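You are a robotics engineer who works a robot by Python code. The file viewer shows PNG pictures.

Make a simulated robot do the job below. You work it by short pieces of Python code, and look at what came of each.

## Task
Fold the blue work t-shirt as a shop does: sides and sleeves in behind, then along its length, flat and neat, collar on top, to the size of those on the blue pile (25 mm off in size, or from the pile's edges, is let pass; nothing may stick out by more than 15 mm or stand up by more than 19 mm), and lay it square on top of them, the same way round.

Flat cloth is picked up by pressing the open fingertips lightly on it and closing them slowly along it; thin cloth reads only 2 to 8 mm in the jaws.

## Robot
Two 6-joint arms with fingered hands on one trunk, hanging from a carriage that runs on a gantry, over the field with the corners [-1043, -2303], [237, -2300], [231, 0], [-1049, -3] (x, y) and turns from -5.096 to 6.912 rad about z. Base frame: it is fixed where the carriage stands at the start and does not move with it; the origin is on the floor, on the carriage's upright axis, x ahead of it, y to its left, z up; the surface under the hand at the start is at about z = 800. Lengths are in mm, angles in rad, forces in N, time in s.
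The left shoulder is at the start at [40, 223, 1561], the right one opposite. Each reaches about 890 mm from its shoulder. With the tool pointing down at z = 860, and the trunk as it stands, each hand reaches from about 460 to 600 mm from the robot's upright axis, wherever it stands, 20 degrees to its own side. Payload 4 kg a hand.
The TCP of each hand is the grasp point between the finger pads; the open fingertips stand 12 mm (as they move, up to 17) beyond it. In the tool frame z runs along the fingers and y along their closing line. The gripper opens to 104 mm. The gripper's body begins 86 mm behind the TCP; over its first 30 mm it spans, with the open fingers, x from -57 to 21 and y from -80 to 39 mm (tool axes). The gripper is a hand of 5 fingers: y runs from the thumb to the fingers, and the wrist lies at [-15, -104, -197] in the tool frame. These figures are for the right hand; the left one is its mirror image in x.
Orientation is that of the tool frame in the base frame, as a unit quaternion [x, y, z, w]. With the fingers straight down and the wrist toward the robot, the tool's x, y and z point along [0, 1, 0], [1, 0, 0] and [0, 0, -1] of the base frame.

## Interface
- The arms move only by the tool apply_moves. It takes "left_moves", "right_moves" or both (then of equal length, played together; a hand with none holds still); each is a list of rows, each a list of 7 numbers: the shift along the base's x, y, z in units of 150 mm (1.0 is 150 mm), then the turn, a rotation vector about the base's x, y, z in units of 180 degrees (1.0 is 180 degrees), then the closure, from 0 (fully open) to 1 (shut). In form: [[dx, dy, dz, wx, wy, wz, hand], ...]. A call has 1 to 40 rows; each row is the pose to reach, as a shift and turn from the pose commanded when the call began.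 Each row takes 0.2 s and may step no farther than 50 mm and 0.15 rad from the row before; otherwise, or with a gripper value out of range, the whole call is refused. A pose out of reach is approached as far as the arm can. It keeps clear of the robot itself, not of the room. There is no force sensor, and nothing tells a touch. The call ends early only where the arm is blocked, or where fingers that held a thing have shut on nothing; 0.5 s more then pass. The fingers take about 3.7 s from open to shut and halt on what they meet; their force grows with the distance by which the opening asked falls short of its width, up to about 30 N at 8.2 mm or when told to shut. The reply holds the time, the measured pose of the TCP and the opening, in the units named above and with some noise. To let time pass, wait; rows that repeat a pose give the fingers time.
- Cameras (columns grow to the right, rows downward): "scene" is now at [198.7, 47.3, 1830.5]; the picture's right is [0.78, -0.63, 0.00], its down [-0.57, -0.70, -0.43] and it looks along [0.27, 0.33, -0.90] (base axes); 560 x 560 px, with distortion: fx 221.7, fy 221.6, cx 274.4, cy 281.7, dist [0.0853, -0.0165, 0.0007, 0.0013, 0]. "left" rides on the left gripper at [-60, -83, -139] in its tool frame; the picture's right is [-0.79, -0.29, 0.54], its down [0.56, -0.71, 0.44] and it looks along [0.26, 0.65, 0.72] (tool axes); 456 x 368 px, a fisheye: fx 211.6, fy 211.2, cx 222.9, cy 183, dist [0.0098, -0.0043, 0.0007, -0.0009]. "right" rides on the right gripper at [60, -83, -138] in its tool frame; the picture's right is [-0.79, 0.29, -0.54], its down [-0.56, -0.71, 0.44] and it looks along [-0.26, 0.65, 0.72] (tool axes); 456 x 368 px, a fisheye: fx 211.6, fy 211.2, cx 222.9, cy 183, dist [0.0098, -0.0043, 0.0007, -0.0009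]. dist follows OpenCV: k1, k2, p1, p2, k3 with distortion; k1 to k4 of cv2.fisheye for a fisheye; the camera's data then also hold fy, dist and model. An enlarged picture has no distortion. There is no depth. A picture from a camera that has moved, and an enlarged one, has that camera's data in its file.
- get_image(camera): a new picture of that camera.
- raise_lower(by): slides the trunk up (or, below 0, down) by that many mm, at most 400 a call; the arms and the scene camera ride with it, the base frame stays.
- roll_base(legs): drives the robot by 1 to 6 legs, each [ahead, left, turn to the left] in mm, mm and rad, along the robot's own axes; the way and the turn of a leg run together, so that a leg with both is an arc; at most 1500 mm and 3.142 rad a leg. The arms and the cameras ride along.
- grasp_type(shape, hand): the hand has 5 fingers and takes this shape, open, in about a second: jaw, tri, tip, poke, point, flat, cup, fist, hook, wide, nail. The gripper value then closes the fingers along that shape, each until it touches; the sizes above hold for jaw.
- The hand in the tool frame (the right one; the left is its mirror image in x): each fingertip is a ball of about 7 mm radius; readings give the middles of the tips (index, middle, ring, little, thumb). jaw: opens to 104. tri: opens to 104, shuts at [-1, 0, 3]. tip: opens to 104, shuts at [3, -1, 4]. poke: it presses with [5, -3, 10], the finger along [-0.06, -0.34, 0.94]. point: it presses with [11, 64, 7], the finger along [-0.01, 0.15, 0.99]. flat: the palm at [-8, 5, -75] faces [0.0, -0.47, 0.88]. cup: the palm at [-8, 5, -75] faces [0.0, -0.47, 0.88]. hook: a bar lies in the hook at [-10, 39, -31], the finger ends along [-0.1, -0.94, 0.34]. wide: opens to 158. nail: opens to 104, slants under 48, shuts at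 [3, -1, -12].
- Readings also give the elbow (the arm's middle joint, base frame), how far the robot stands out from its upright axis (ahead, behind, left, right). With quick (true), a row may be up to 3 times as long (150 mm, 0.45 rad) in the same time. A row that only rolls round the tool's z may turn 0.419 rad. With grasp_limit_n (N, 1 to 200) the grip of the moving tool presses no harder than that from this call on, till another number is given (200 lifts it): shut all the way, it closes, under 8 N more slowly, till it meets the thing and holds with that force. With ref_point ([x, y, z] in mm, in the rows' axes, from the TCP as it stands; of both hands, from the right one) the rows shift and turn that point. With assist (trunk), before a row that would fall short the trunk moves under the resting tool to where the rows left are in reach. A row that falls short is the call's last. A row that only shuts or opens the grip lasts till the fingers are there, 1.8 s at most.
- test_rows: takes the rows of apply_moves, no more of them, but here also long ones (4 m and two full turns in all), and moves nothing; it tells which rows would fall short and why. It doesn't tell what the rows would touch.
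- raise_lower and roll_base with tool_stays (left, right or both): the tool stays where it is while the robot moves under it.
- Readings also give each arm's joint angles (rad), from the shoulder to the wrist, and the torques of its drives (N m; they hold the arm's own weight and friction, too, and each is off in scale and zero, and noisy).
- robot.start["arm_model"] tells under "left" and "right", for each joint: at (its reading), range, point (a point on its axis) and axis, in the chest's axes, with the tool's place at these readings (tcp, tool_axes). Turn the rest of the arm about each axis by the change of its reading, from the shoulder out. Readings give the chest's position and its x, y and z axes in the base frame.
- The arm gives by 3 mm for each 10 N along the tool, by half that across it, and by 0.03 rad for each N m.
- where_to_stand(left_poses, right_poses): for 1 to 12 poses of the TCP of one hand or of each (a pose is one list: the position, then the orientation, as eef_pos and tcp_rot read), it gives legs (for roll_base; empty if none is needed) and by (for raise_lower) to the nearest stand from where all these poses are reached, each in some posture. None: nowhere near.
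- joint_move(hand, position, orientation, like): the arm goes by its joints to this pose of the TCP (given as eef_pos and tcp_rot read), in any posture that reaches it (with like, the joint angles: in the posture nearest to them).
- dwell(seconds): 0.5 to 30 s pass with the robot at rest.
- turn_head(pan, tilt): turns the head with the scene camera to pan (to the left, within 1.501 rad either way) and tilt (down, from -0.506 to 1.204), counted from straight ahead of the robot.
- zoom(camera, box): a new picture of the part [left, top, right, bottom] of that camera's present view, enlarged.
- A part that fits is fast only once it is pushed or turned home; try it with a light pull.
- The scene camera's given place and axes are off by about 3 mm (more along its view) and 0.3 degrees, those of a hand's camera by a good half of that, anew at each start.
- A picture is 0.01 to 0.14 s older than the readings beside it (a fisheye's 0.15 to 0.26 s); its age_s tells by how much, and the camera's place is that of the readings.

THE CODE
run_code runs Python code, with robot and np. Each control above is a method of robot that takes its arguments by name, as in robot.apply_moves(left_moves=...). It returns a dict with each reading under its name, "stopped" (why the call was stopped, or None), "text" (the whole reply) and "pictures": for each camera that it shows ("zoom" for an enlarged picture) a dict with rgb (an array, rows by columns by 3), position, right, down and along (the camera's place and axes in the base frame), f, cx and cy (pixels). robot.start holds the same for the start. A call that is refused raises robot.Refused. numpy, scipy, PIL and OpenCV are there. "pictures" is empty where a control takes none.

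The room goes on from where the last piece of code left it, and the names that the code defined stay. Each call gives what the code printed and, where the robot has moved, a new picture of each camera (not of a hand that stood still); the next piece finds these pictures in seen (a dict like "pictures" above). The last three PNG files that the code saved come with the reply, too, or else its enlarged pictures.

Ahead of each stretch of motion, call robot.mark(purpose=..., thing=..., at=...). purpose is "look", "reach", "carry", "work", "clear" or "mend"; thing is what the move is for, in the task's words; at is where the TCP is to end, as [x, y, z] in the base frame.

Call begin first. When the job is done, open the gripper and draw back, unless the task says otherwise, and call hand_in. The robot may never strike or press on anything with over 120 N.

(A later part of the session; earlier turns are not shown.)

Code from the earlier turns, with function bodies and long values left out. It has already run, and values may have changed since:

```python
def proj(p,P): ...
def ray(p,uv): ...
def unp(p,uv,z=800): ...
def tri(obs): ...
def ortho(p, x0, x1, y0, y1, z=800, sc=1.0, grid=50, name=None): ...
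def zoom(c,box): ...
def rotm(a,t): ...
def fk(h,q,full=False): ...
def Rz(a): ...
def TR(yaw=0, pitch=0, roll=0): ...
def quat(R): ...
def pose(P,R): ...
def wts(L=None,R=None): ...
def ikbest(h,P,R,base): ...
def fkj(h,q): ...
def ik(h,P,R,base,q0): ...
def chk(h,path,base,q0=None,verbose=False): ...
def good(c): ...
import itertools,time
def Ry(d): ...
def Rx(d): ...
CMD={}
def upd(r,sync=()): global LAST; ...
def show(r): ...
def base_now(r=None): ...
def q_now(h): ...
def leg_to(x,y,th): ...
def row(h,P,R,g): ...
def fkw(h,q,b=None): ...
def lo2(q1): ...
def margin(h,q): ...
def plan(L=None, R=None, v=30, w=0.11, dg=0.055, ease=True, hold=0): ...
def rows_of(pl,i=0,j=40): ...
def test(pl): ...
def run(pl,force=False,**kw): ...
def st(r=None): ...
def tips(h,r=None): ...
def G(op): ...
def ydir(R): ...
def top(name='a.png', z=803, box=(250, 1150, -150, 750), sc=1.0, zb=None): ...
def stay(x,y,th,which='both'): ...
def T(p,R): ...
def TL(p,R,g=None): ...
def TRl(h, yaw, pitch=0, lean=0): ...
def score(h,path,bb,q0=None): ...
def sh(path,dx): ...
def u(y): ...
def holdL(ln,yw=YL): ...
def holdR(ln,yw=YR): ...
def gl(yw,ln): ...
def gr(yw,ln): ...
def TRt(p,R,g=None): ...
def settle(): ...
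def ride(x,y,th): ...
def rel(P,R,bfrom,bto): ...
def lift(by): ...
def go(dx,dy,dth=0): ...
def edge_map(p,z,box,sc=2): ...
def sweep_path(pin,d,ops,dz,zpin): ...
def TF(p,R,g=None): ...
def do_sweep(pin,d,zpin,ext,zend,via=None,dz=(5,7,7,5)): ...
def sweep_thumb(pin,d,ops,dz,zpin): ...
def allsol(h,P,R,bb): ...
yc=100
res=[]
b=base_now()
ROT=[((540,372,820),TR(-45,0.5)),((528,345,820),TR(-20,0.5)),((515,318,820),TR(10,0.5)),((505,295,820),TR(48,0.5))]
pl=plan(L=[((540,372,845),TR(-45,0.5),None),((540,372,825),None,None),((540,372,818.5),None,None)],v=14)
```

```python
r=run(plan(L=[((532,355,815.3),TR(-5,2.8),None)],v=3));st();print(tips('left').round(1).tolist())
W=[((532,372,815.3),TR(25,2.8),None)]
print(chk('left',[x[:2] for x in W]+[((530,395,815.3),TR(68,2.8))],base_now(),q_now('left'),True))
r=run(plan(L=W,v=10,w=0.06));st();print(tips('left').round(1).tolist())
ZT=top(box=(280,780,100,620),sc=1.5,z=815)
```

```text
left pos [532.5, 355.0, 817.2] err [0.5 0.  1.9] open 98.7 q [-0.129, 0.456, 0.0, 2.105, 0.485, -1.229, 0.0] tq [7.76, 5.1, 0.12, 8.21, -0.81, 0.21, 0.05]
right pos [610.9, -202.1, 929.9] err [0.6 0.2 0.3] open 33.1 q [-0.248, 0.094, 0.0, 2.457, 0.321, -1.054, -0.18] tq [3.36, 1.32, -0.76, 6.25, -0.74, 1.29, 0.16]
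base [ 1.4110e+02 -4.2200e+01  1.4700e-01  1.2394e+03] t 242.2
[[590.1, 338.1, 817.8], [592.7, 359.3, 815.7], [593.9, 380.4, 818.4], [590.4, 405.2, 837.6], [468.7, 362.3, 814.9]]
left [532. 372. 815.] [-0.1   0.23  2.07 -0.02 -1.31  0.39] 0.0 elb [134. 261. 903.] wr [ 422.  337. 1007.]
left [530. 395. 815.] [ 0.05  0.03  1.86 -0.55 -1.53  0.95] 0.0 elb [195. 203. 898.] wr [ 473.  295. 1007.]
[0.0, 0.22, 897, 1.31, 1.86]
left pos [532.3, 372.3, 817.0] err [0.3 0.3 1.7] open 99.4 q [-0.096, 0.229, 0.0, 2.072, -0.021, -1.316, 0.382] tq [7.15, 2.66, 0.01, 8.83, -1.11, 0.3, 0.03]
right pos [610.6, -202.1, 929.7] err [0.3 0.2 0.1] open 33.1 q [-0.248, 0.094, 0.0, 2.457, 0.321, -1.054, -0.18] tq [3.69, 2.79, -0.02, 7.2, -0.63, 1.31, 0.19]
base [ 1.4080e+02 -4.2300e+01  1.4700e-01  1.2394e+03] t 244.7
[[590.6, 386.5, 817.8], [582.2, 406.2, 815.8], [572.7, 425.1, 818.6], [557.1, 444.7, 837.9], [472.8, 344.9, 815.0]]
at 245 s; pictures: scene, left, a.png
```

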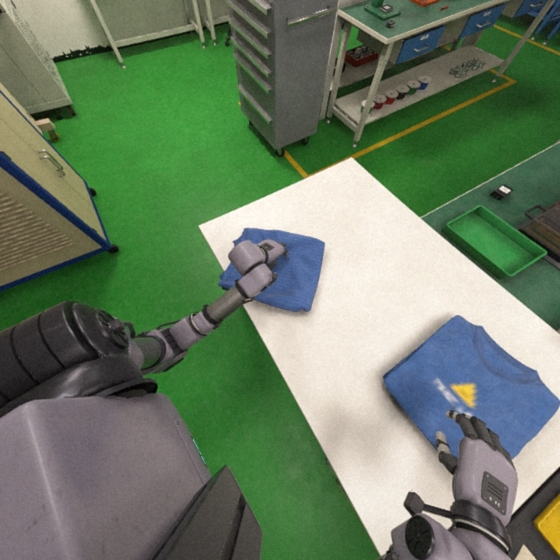

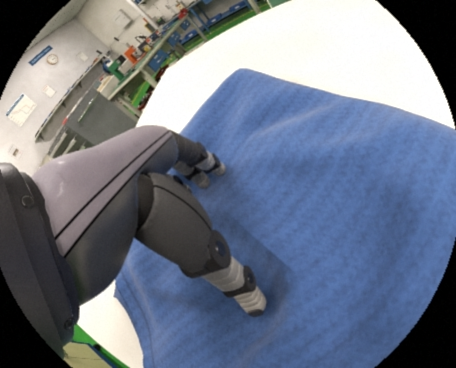

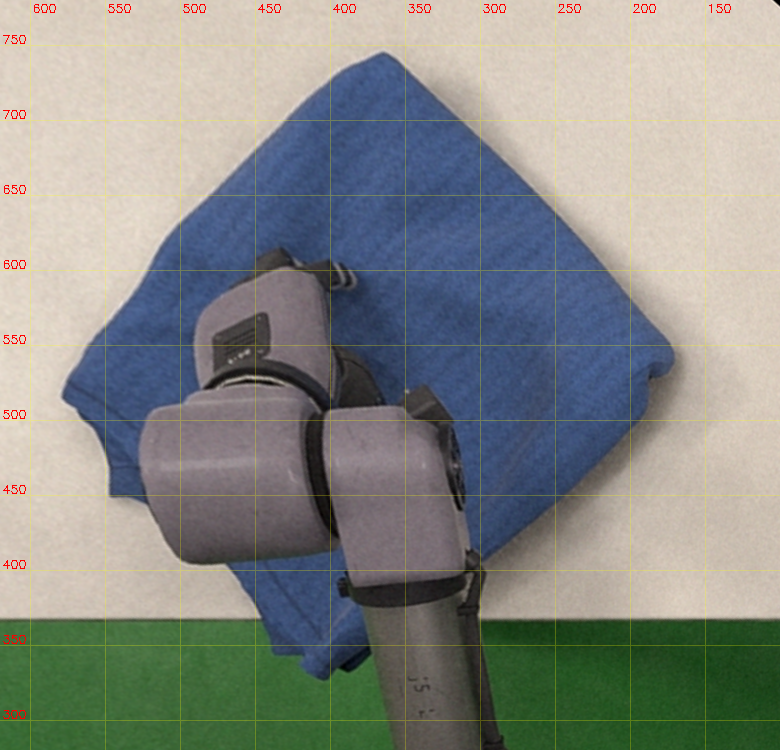

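```python
W=[((530,390,815.3),TR(52,2.8),None),((524,408,815.3),TR(78,2.8),None)]
print(chk('left',[x[:2] for x in W],base_now(),q_now('left'),True))
r=run(plan(L=W,v=10,w=0.06));st();print(tips('left').round(1).tolist())
ZT=top(box=(280,780,150,670),sc=1.5,z=815)
```

```text
left [530. 390. 815.] [-0.01  0.09  1.96 -0.38 -1.43  0.74] 0.0 elb [168. 220. 896.] wr [ 448.  309. 1007.]
left [524. 408. 815.] [ 0.09  0.05  1.81 -0.6  -1.62  1.1 ] 0.0 elb [206. 210. 900.] wr [ 486.  300. 1007.]
[0.0, 0.24, 896, 1.43, 1.81]
left pos [524.6, 407.7, 817.1] err [ 0.6 -0.3  1.8] open 99.1 q [0.091, 0.051, 0.0, 1.819, -0.588, -1.618, 1.091] tq [11.83, 1.48, 0.03, 8.62, -1.64, 0.13, 0.13]
right pos [610.7, -202.3, 929.8] err [0.4 0.  0.2] open 33.1 q [-0.248, 0.094, 0.0, 2.457, 0.321, -1.054, -0.18] tq [3.89, 2.27, -0.18, 6.09, -0.52, 1.23, 0.23]
base [ 1.4090e+02 -4.2400e+01  1.4700e-01  1.2394e+03] t 248.4
[[548.6, 462.7, 817.6], [527.8, 468.0, 815.5], [507.0, 472.2, 819.2], [482.0, 471.4, 837.4], [510.0, 344.3, 816.5]]
at 248 s; pictures: scene, left, a.png
```

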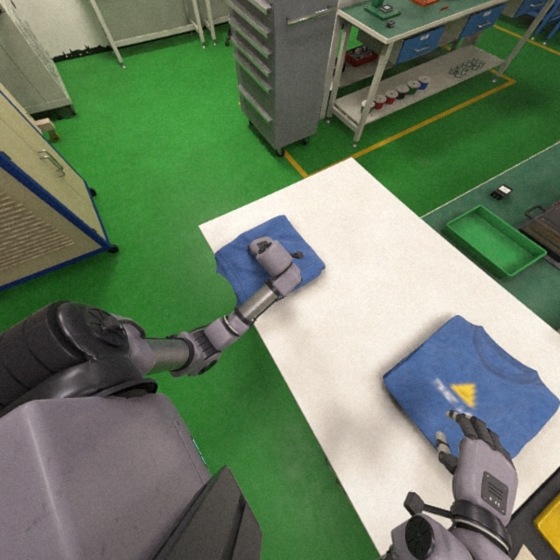

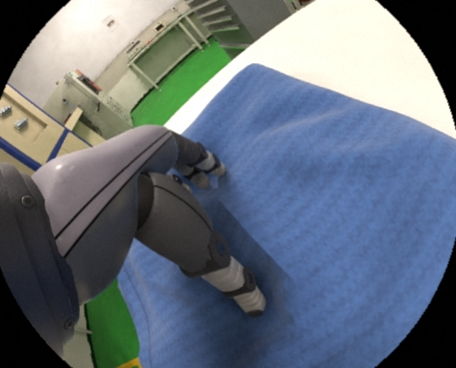

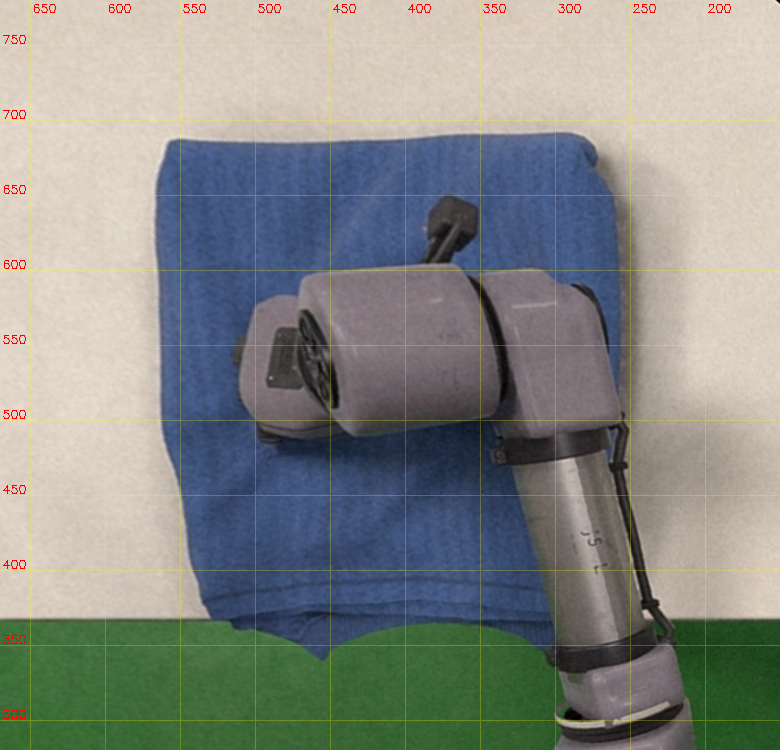

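```python
robot.mark(purpose='carry',thing='blue work t-shirt, slide its collar end over the table edge',at=[468,112,817])
r=go(-57,-296);st()
ZT=top(box=(260,760,-120,330),sc=1.6,z=812)
```

```text
left pos [467.0, 113.1, 817.2] err [0. 0. 0.] open 98.7 q [0.093, 0.051, 0.0, 1.815, -0.592, -1.623, 1.1] tq [11.29, 0.98, 0.05, 8.93, -1.07, 0.04, -0.02]
right pos [553.4, -497.3, 929.7] err [0. 0. 0.] open 33.1 q [-0.248, 0.094, 0.0, 2.457, 0.321, -1.054, -0.18] tq [3.54, 1.6, -0.04, 5.97, -0.69, 1.26, 0.23]
base [ 8.3600e+01 -3.3760e+02  1.4800e-01  1.2394e+03] t 259.1
at 259 s; pictures: scene, right, left, a.png
```

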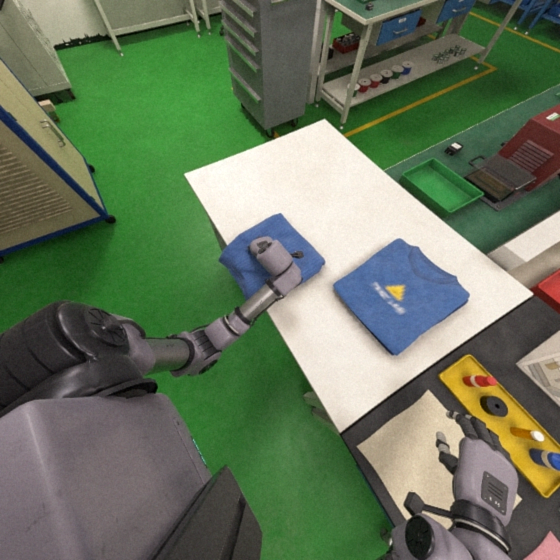

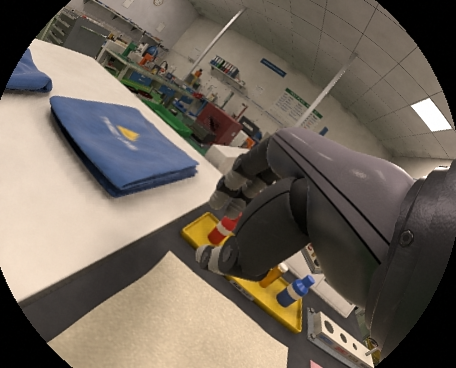

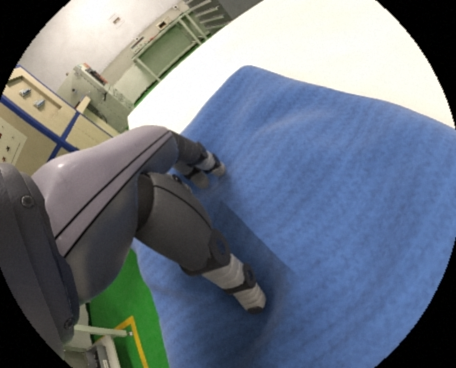

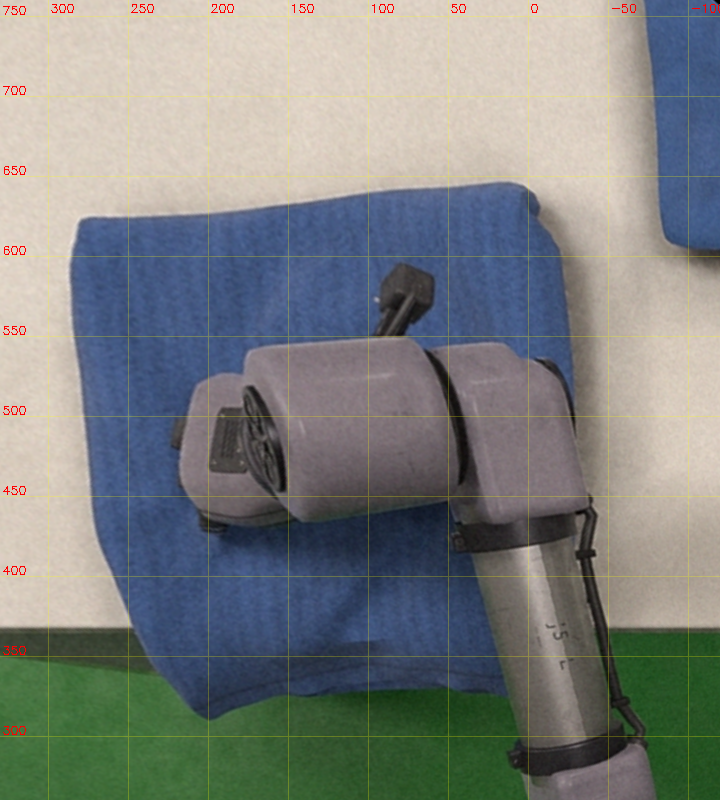

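```python
robot.mark(purpose='reach',thing='blue work t-shirt, collar end at the table edge',at=[235,250,800])
CMD['left']['P'][2]=817.2
pl=plan(L=[((467,113,850),None,None),((470,105,900),TR(45,15),None)],R=[((553,-497,930),None,G(55)),((553,-497,930),None,G(75))],v=25);print(test(pl))
try: r=run(pl)
except RuntimeError as e: print(e)
st()
b=base_now();r=go(-330-b[0],-6-b[1],0.22-b[2]);r=lift(-110);st()
```

```text
['every row is in reach']
left pos [469.9, 104.5, 900.3] err [-0.1 -0.5  0.3] open 96.6 q [-0.056, 0.133, 0.0, 2.19, -0.405, -1.393, 0.607] tq [9.55, 2.66, 0.07, 10.34, -1.56, 0.85, 0.01]
right pos [552.9, -497.2, 930.0] err [-0.1 -0.2  0. ] open 74.3 q [-0.248, 0.091, 0.0, 2.459, 0.319, -1.058, -0.183] tq [3.98, 1.51, -0.4, 6.07, -0.79, 1.34, 0.16]
base [ 8.3700e+01 -3.3800e+02  1.4800e-01  1.2394e+03] t 261.8
left pos [36.0, 456.9, 791.2] err [0. 0. 0.] open 96.6 q [-0.054, 0.131, 0.0, 2.19, -0.407, -1.395, 0.611] tq [9.25, 2.15, 0.08, 10.23, -1.72, 0.93, 0.04]
right pos [160.4, -138.0, 821.1] err [0. 0. 0.] open 75.0 q [-0.248, 0.093, 0.0, 2.461, 0.319, -1.058, -0.18] tq [2.64, 1.26, -0.1, 6.3, -0.55, 1.36, 0.21]
base [-3.1900e+02 -1.1400e+01  2.1700e-01  1.1298e+03] t 267.2
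at 267 s; pictures: scene, right, left
```

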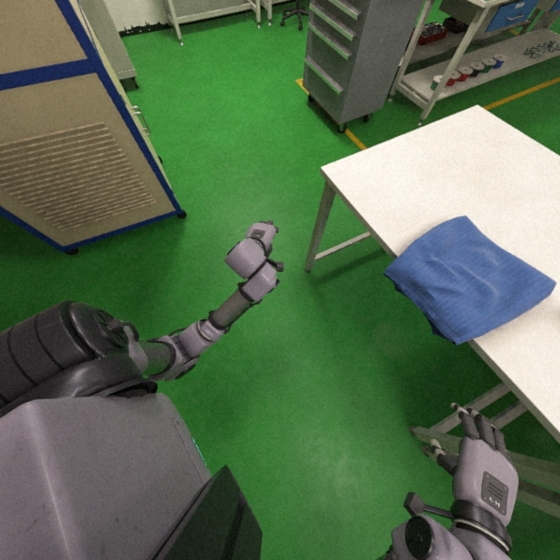

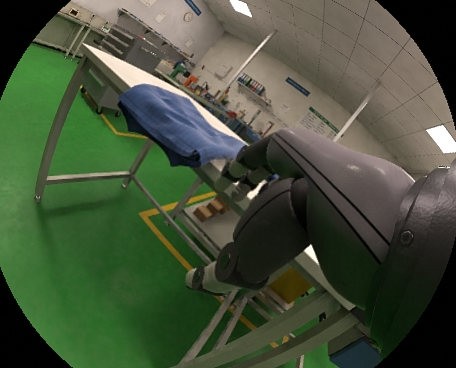

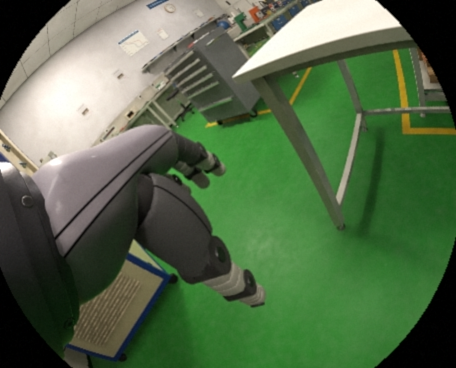

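```python
pl=plan(L=[((150,370,800),TR(5,45),None),((230,285,800),TR(-30,66),G(80))],R=[((195,-110,812),TR(33,50),None),((230,-85,800),TR(38,66),G(80))],v=35,w=0.13);print(test(pl))
r=run(pl);st()
r=robot.turn_head(pan=-0.1,tilt=0.95);upd(r)
```

```text
['every row is in reach']
left pos [229.7, 285.1, 799.4] err [-0.3  0.1 -0.6] open 83.7 q [0.168, 0.325, 0.0, 1.6, 2.016, -0.712, -1.532] tq [15.55, 3.92, 0.1, 11.22, 1.08, -0.11, 0.0]
right pos [229.8, -84.8, 798.9] err [-0.2  0.2 -1.1] open 79.8 q [-0.195, 0.344, 0.0, 2.012, 1.955, -0.29, -1.543] tq [5.32, 5.81, -0.06, 7.42, 0.35, -0.13, 0.21]
base [-3.1930e+02 -1.1300e+01  2.1700e-01  1.1298e+03] t 272.6
at 274 s; pictures: scene, right, left
```

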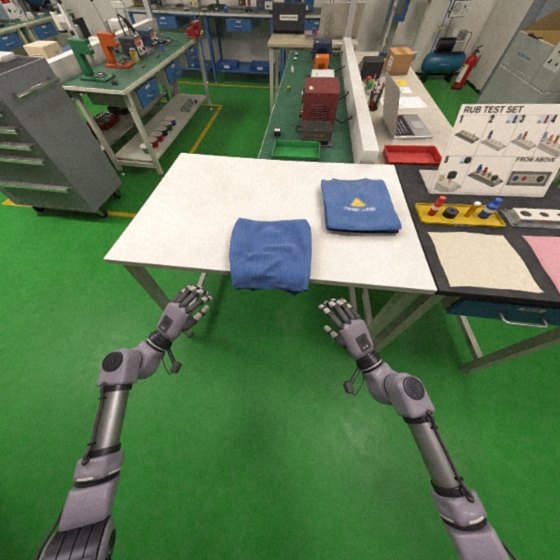

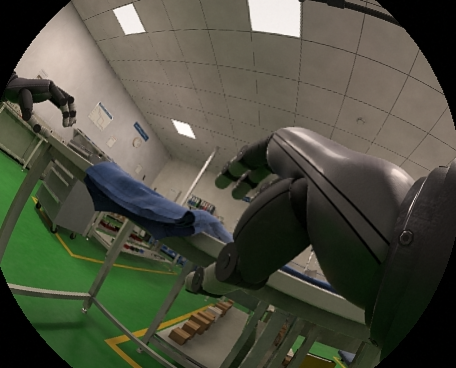

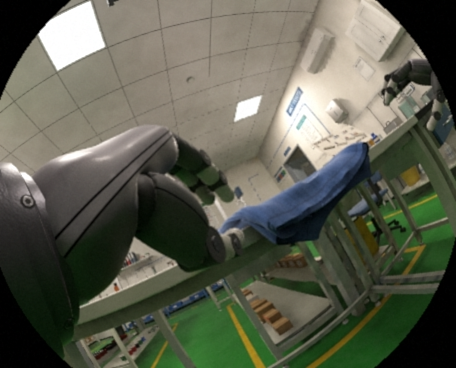

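```python
st()
from PIL import Image
pl_=robot.get_image(camera='left')['pictures']['left']; pr_=robot.get_image(camera='right')['pictures']['right']; ps_=robot.get_image(camera='scene')['pictures']['scene']
for n,p in (('a',pl_),('b',pr_),('c',ps_)):
    im=Image.fromarray(p['rgb']); im=im.resize((im.width*2,im.height*2),Image.LANCZOS); im.save(n+'.png')
import inspect
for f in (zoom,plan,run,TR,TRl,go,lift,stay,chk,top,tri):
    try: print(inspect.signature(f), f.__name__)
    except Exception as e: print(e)
```

```text
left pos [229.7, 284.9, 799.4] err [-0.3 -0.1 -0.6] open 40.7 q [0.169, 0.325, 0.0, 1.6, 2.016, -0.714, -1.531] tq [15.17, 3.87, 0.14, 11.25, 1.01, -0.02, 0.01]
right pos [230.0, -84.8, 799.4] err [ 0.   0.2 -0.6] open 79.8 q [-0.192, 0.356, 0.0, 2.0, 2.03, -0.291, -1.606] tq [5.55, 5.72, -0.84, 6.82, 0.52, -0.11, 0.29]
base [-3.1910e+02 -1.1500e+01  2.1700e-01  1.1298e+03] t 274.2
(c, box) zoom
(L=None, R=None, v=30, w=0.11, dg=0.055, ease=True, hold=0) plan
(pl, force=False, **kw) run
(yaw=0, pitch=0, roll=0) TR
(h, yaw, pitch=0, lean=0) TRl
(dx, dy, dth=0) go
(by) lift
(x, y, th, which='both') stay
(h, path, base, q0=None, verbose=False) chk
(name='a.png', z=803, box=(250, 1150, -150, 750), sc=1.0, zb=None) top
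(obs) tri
at 275 s; pictures: a.png, b.png, c.png
```

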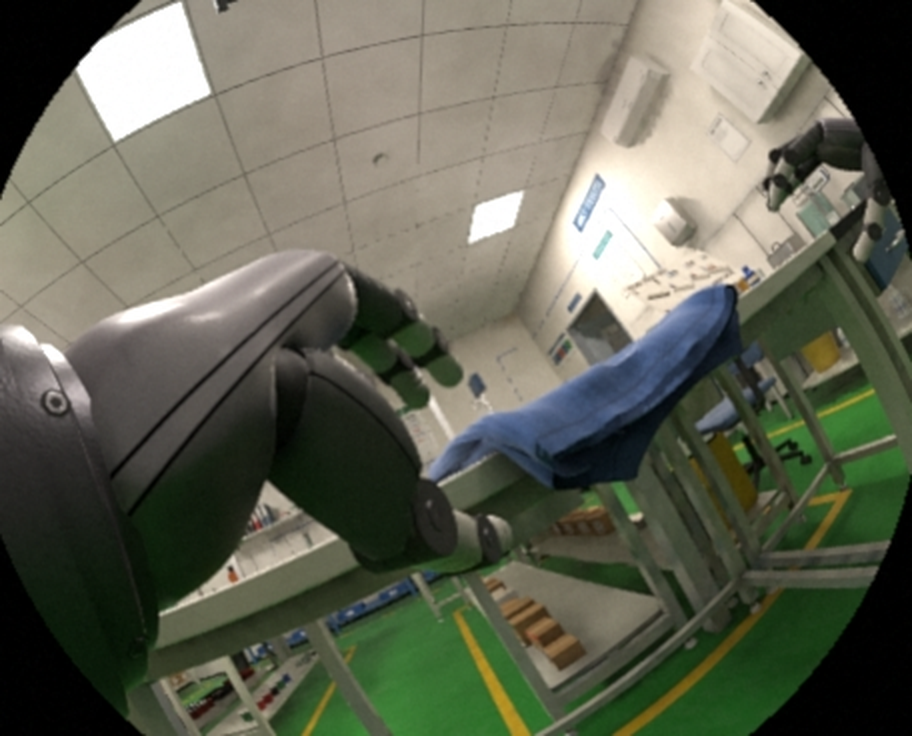

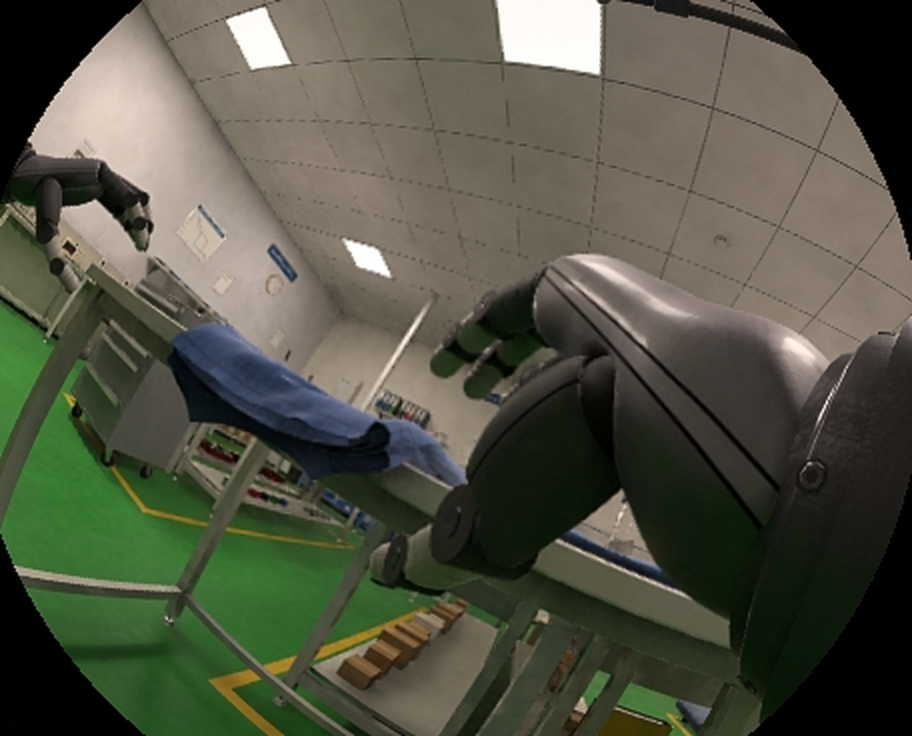

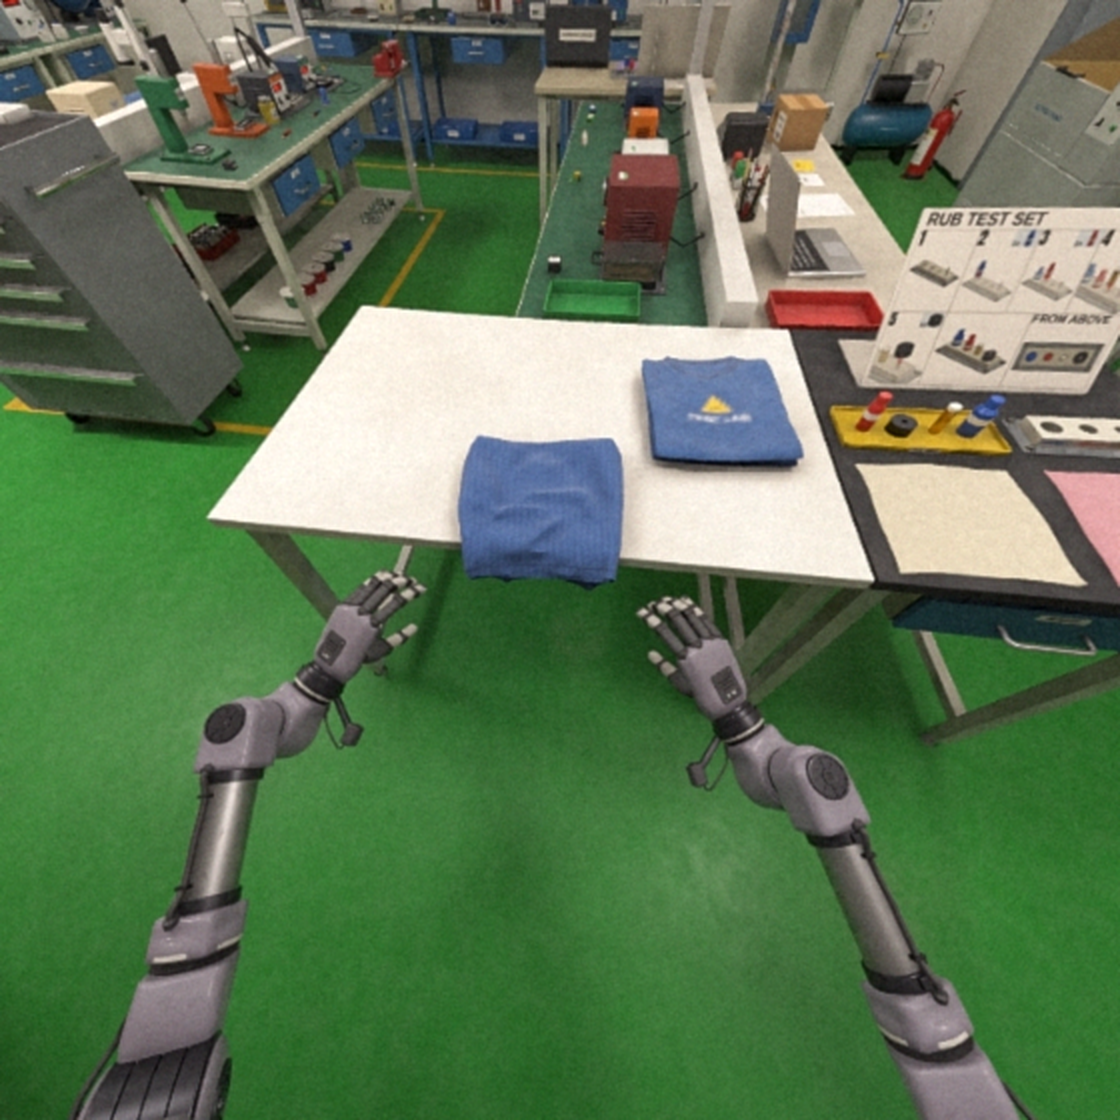

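```python
r=robot.get_image(camera='left'); print(r['text'][:1500]); print(CMD)
zl=zoom('left',[205,125,385,265]); zr=zoom('right',[70,140,250,280]); zs=zoom('scene',[215,205,325,315])
for n,p in (('a',zl),('b',zr),('c',zs)):
    Image.fromarray(p['rgb']).save(n+'.png'); print(p['rgb'].shape,p['position'],p['f'])
```

```text
taken
{'left': {'P': array([230., 285., 800.]), 'R': array([[ 5.00000000e-01,  3.52244266e-01,  7.91153574e-01],
       [ 8.66025404e-01, -2.03368322e-01, -4.56772729e-01],
       [-8.82606594e-18,  9.13545458e-01, -4.06736643e-01]]), 'g': 0.23076923076923073}, 'right': {'P': array([230., -85., 800.]), 'R': array([[-6.15661475e-01,  3.20512849e-01,  7.19883645e-01],
       [ 7.88010754e-01,  2.50412082e-01,  5.62434744e-01],
       [-1.08073931e-16,  9.13545458e-01, -4.06736643e-01]]), 'g': 0.23076923076923073}}
(456, 456, 3) [ 59.9 312.7 779.6] 409.4
(456, 456, 3) [  66.7 -135.9  778.4] 413.5
(560, 560, 3) [ -90.8   31.7 1411. ] 1135.2
at 275 s; pictures: a.png, b.png, c.png
```

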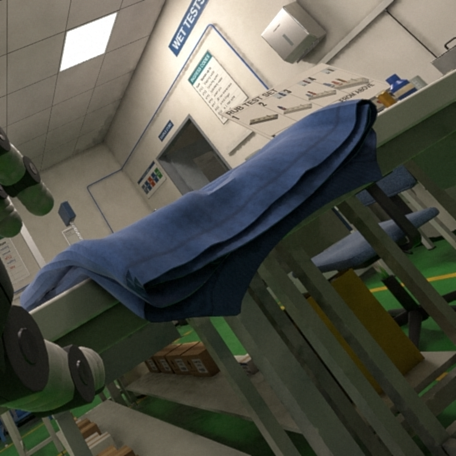

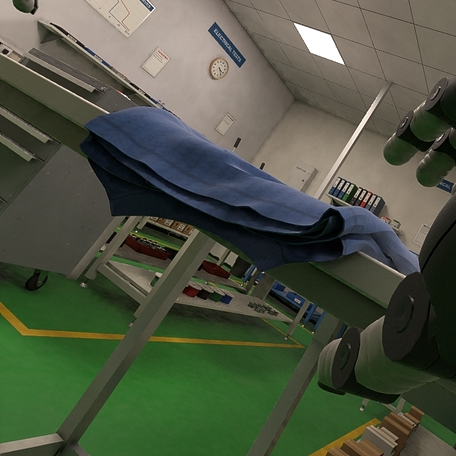

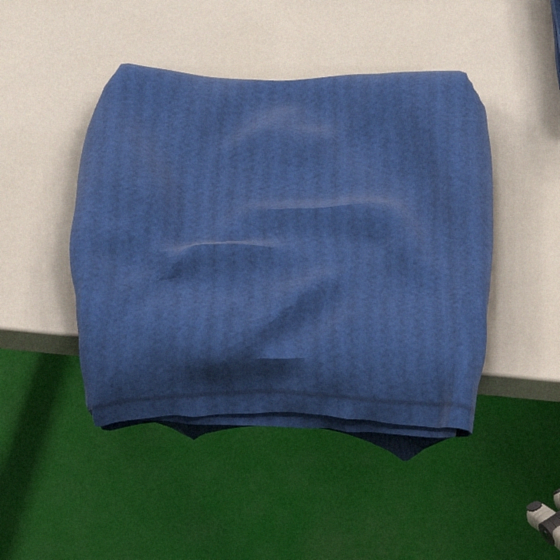

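```python
r=robot.dwell(seconds=0.5); print(r['text'][:900])
def big(p,s=2):
    im=Image.fromarray(p['rgb']); a=np.asarray(im).astype(float); a=255*(a/255)**0.6
    return Image.fromarray(a.astype('uint8')).resize((int(im.width*s),int(im.height*s)),Image.LANCZOS)
zl1=zoom('left',[235,195,325,265]); zl2=zoom('left',[315,130,385,200]); zr1=zoom('right',[75,150,145,220]); zr2=zoom('right',[140,190,230,260])
def side(*ims):
    W=sum(i.width for i in ims); H=max(i.height for i in ims); o=Image.new('RGB',(W,H)); x=0
    for i in ims: o.paste(i,(x,0)); x+=i.width
    return o
side(big(zl1,1.5),big(zr1,1.5)).save('a.png'); side(big(zl2,1.5),big(zr2,1.5)).save('b.png')
zs2=zoom('scene',[222,250,322,310]); big(zs2,2).save('c.png'); print(zs2['rgb'].shape)
for nm,o in (('tipL',[(zl,(240,314)),(zr,(112,215)),(zs,(194,438))]),('tipR',[(zl,(381,174)),(zr,(261,270)),(zs,(406,460))]),('shL',[(zl,(150,321)),(zr,(80,146))]),('shR',[(zl,(375,128)),(zr,(340,258))]),('hemL',[(zl,(143,285)),(zr,(87,124))]),('hemR',[(zl,(368,100)),(zr,(332,208)),(zs,(472,430))])):
    print(nm,tri(o))
```

```text
clock: 275.7
left_eef_pos: [229.7, 285.0, 799.4]
left_tcp_rot: [0.727, 0.42, 0.273, 0.471]
left_opening: 78.2
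left_shape: jaw
left_fingertips: [[-10.5, 45.8, 4.8], [9.3, 46.7, 4.8], [29.7, 48.1, 1.5], [52.9, 45.6, -13.7], [-0.6, -47.8, 2.7]]
left_joint angles: [0.169, 0.325, 0.0, 1.6, 2.016, -0.714, -1.531]
left_joint torques: [15.22, 3.96, 0.01, 11.24, 1.04, -0.01, 0.0]
left_elbow: [-269.0, 341.0, 813.0]
right_eef_pos: [229.9, -84.8, 799.3]
right_tcp_rot: [0.367, 0.753, 0.491, 0.238]
right_opening: 79.8
right_shape: jaw
right_fingertips: [[10.4, 45.4, 3.9], [-9.8, 46.5, 4.3], [-30.1, 47.0, 1.2], [-52.3, 46.3, -13.9], [-0.1, -47.7, 3.5]]
right_joint angles: [-0.192, 0.356, 0.0, 2.0, 2.03, -0.291, -1.606]
right_joint torques: [4.42, 5.18, -0.06, 7.17, 0.6, -0.06, 0.16]
right_elbow: [-237.0, -345.0, 807.0]
trunk travel left (down, up): [-302.0, 498.0]
robot x, y, heading: [-317.9, -8.8, 0.
(560, 560, 3)
tipL (array([339.20877739, 161.96027185, 727.69782162]), [array([-0.7,  0.6]), array([ 3.3, -0. ]), array([-1.2,  2.8])])
tipR (array([321.42051267,  10.12182321, 755.90570322]), [array([0.1, 2.5]), array([ 3.3, -2.6]), array([-0.1,  2.3])])
shL (array([322.17338351, 224.46662634, 757.24665948]), [array([-1.4, -2.2]), array([-1.5,  1.4])])
shR (array([330.138757  , -29.19724322, 786.76635276]), [array([1.6, 1.8]), array([ 1.4, -2.6])])
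hemL (array([310.88373691, 219.72014123, 776.70287038]), [array([-0.2, -0.4]), array([-0.3,  0.2])])
hemR (array([312.09618994, -21.58668915, 810.11035622]), [array([-0.6, -1.3]), array([10.2,  3.7]), array([-10.6,   4.5])])
at 276 s; pictures: scene, left, a.png, b.png, c.png
```

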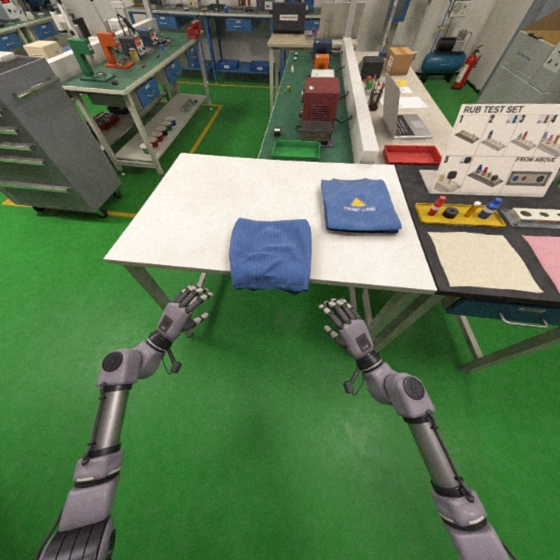

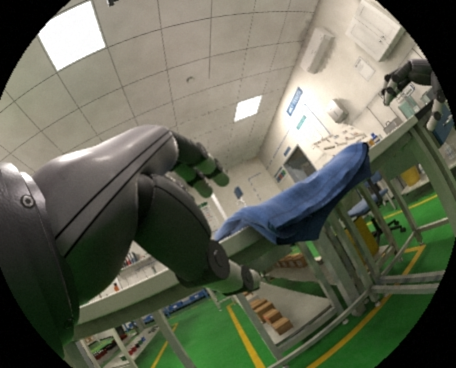

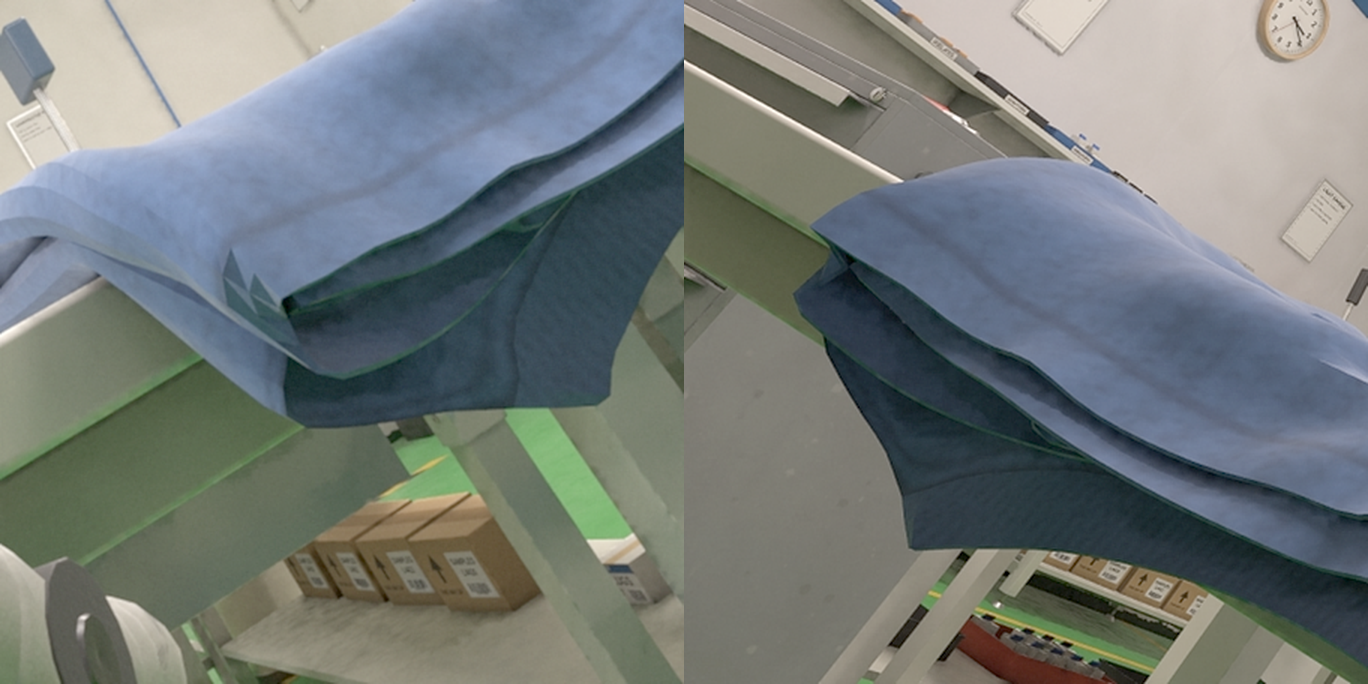

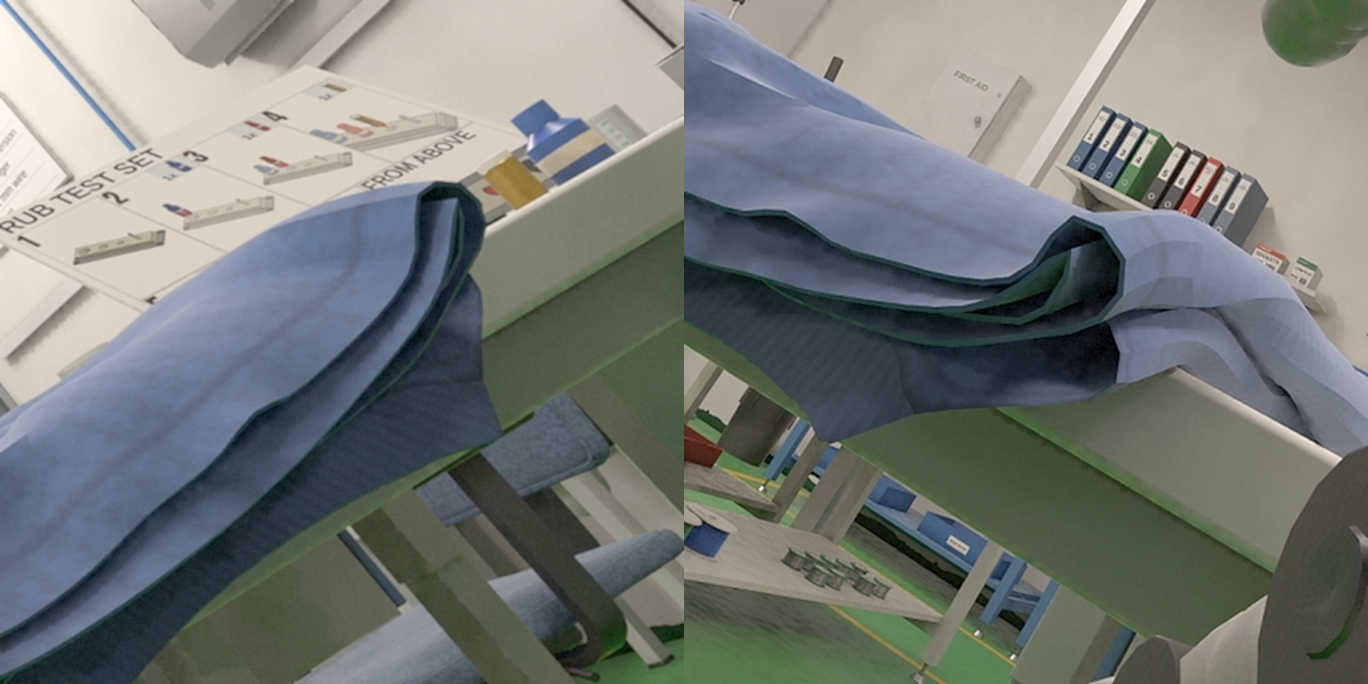

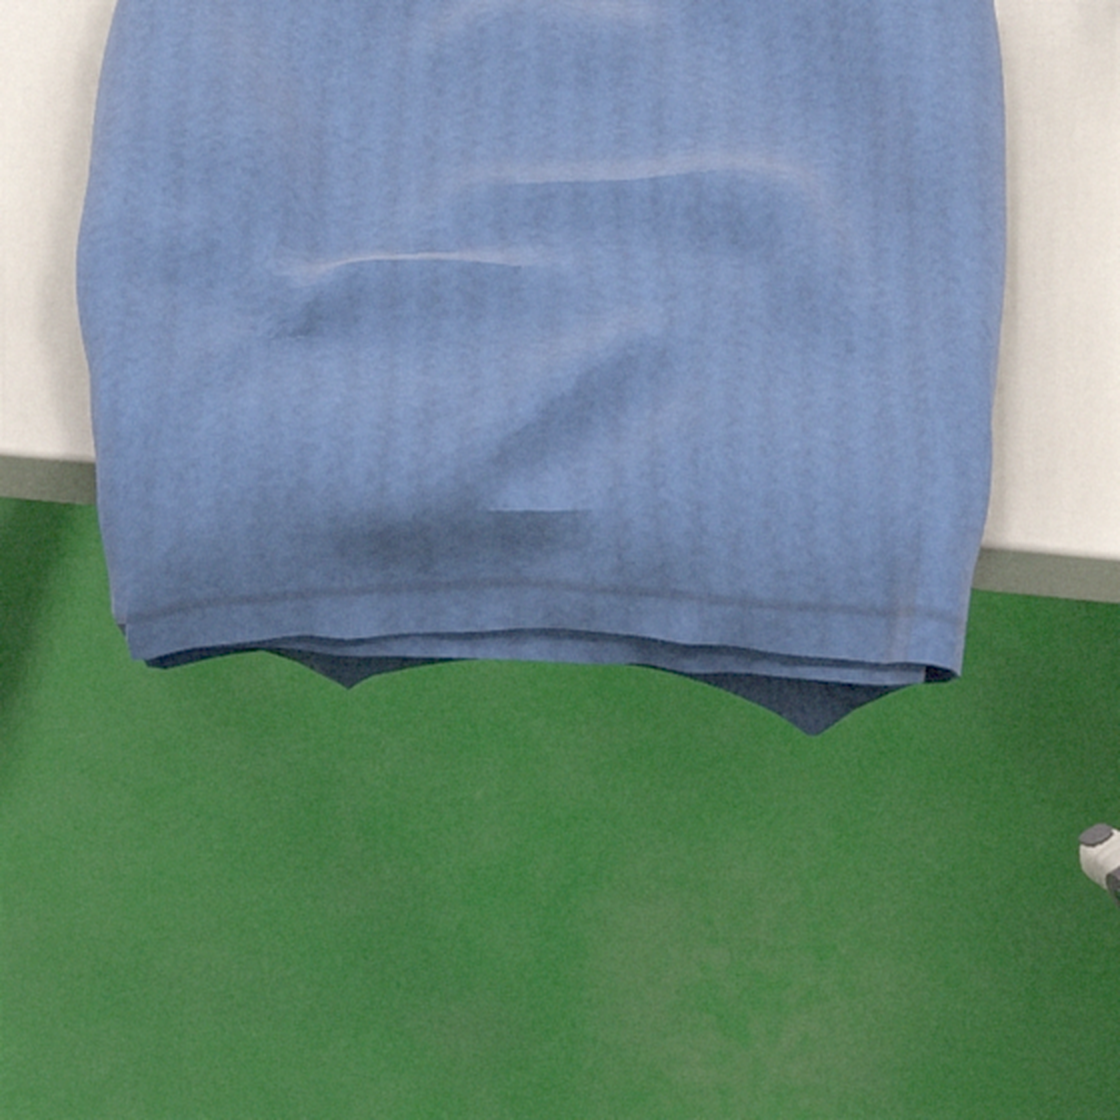

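```python
s=1.5
def T2(pa,a,pb,b): 
    P,e=tri([(pa,(a[0]/s,a[1]/s)),(pb,((b[0]-684)/s,b[1]/s))]); return np.round(P,1),np.round(np.abs(e).max(),1)
print('hemL top',T2(zl1,(285,297),zr1,(811,230)))
print('hemL low',T2(zl1,(345,377),zr1,(795,297)))
print('shL',T2(zl1,(290,417),zr1,(826,345)))
print('tipL',T2(zl1,(608,400),zr1,(912,548)))
print('seamL',T2(zl1,(515,406),zr1,(903,497)))
print('tipR',T2(zl2,(500,438),zr2,(822,441)))
print('seamR',T2(zl2,(483,381),zr2,(913,413)))
print('shR',T2(zl2,(481,290),zr2,(1117,385)))
print('hemR top',T2(zl2,(437,183),zr2,(1075,217)))
print('hemR side',T2(zl2,(484,225),zr2,(1122,262)))
# table edge from the hand cameras
for nm,p,uv in (('L',zl1,(100/s,278/s)),('L0',zl1,(5/s,333/s)),('R',zr2,((1180-684)/s,369/s)),('R2',zr2,((1340-684)/s,458/s))):
    o=p['position']; 
    print(nm,unp(p,uv,800))
for uv in ((0,452/2),(95/2,460/2),(985/2,547/2),(1118/2,558/2)): print(unp(zs2,uv,800))
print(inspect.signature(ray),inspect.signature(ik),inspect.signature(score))
print(base_now())
```

```text
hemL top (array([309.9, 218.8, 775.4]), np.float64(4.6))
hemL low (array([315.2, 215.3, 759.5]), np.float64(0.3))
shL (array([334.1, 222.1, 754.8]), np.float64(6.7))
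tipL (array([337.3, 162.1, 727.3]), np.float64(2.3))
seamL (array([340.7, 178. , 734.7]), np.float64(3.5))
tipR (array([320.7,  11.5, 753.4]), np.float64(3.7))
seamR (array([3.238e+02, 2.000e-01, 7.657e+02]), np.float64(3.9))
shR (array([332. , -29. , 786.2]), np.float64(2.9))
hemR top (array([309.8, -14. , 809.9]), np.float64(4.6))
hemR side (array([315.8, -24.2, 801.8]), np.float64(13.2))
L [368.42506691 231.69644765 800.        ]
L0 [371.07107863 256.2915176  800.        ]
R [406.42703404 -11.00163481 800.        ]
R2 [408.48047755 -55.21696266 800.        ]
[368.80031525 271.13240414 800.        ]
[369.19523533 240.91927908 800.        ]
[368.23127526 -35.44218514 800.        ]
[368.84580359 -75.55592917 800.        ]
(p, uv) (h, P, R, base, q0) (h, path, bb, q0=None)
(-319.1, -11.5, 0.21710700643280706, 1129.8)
at 276 s; pictures: none, as the robot has not moved
```

```python
zp=zoom('scene',[312,165,412,245]); big(zp,2).save('a.png')
top('b.png',z=833,box=(560,1000,-400,-20),sc=2.5)
```

```text
at 276 s; pictures: a.png, b.png
```

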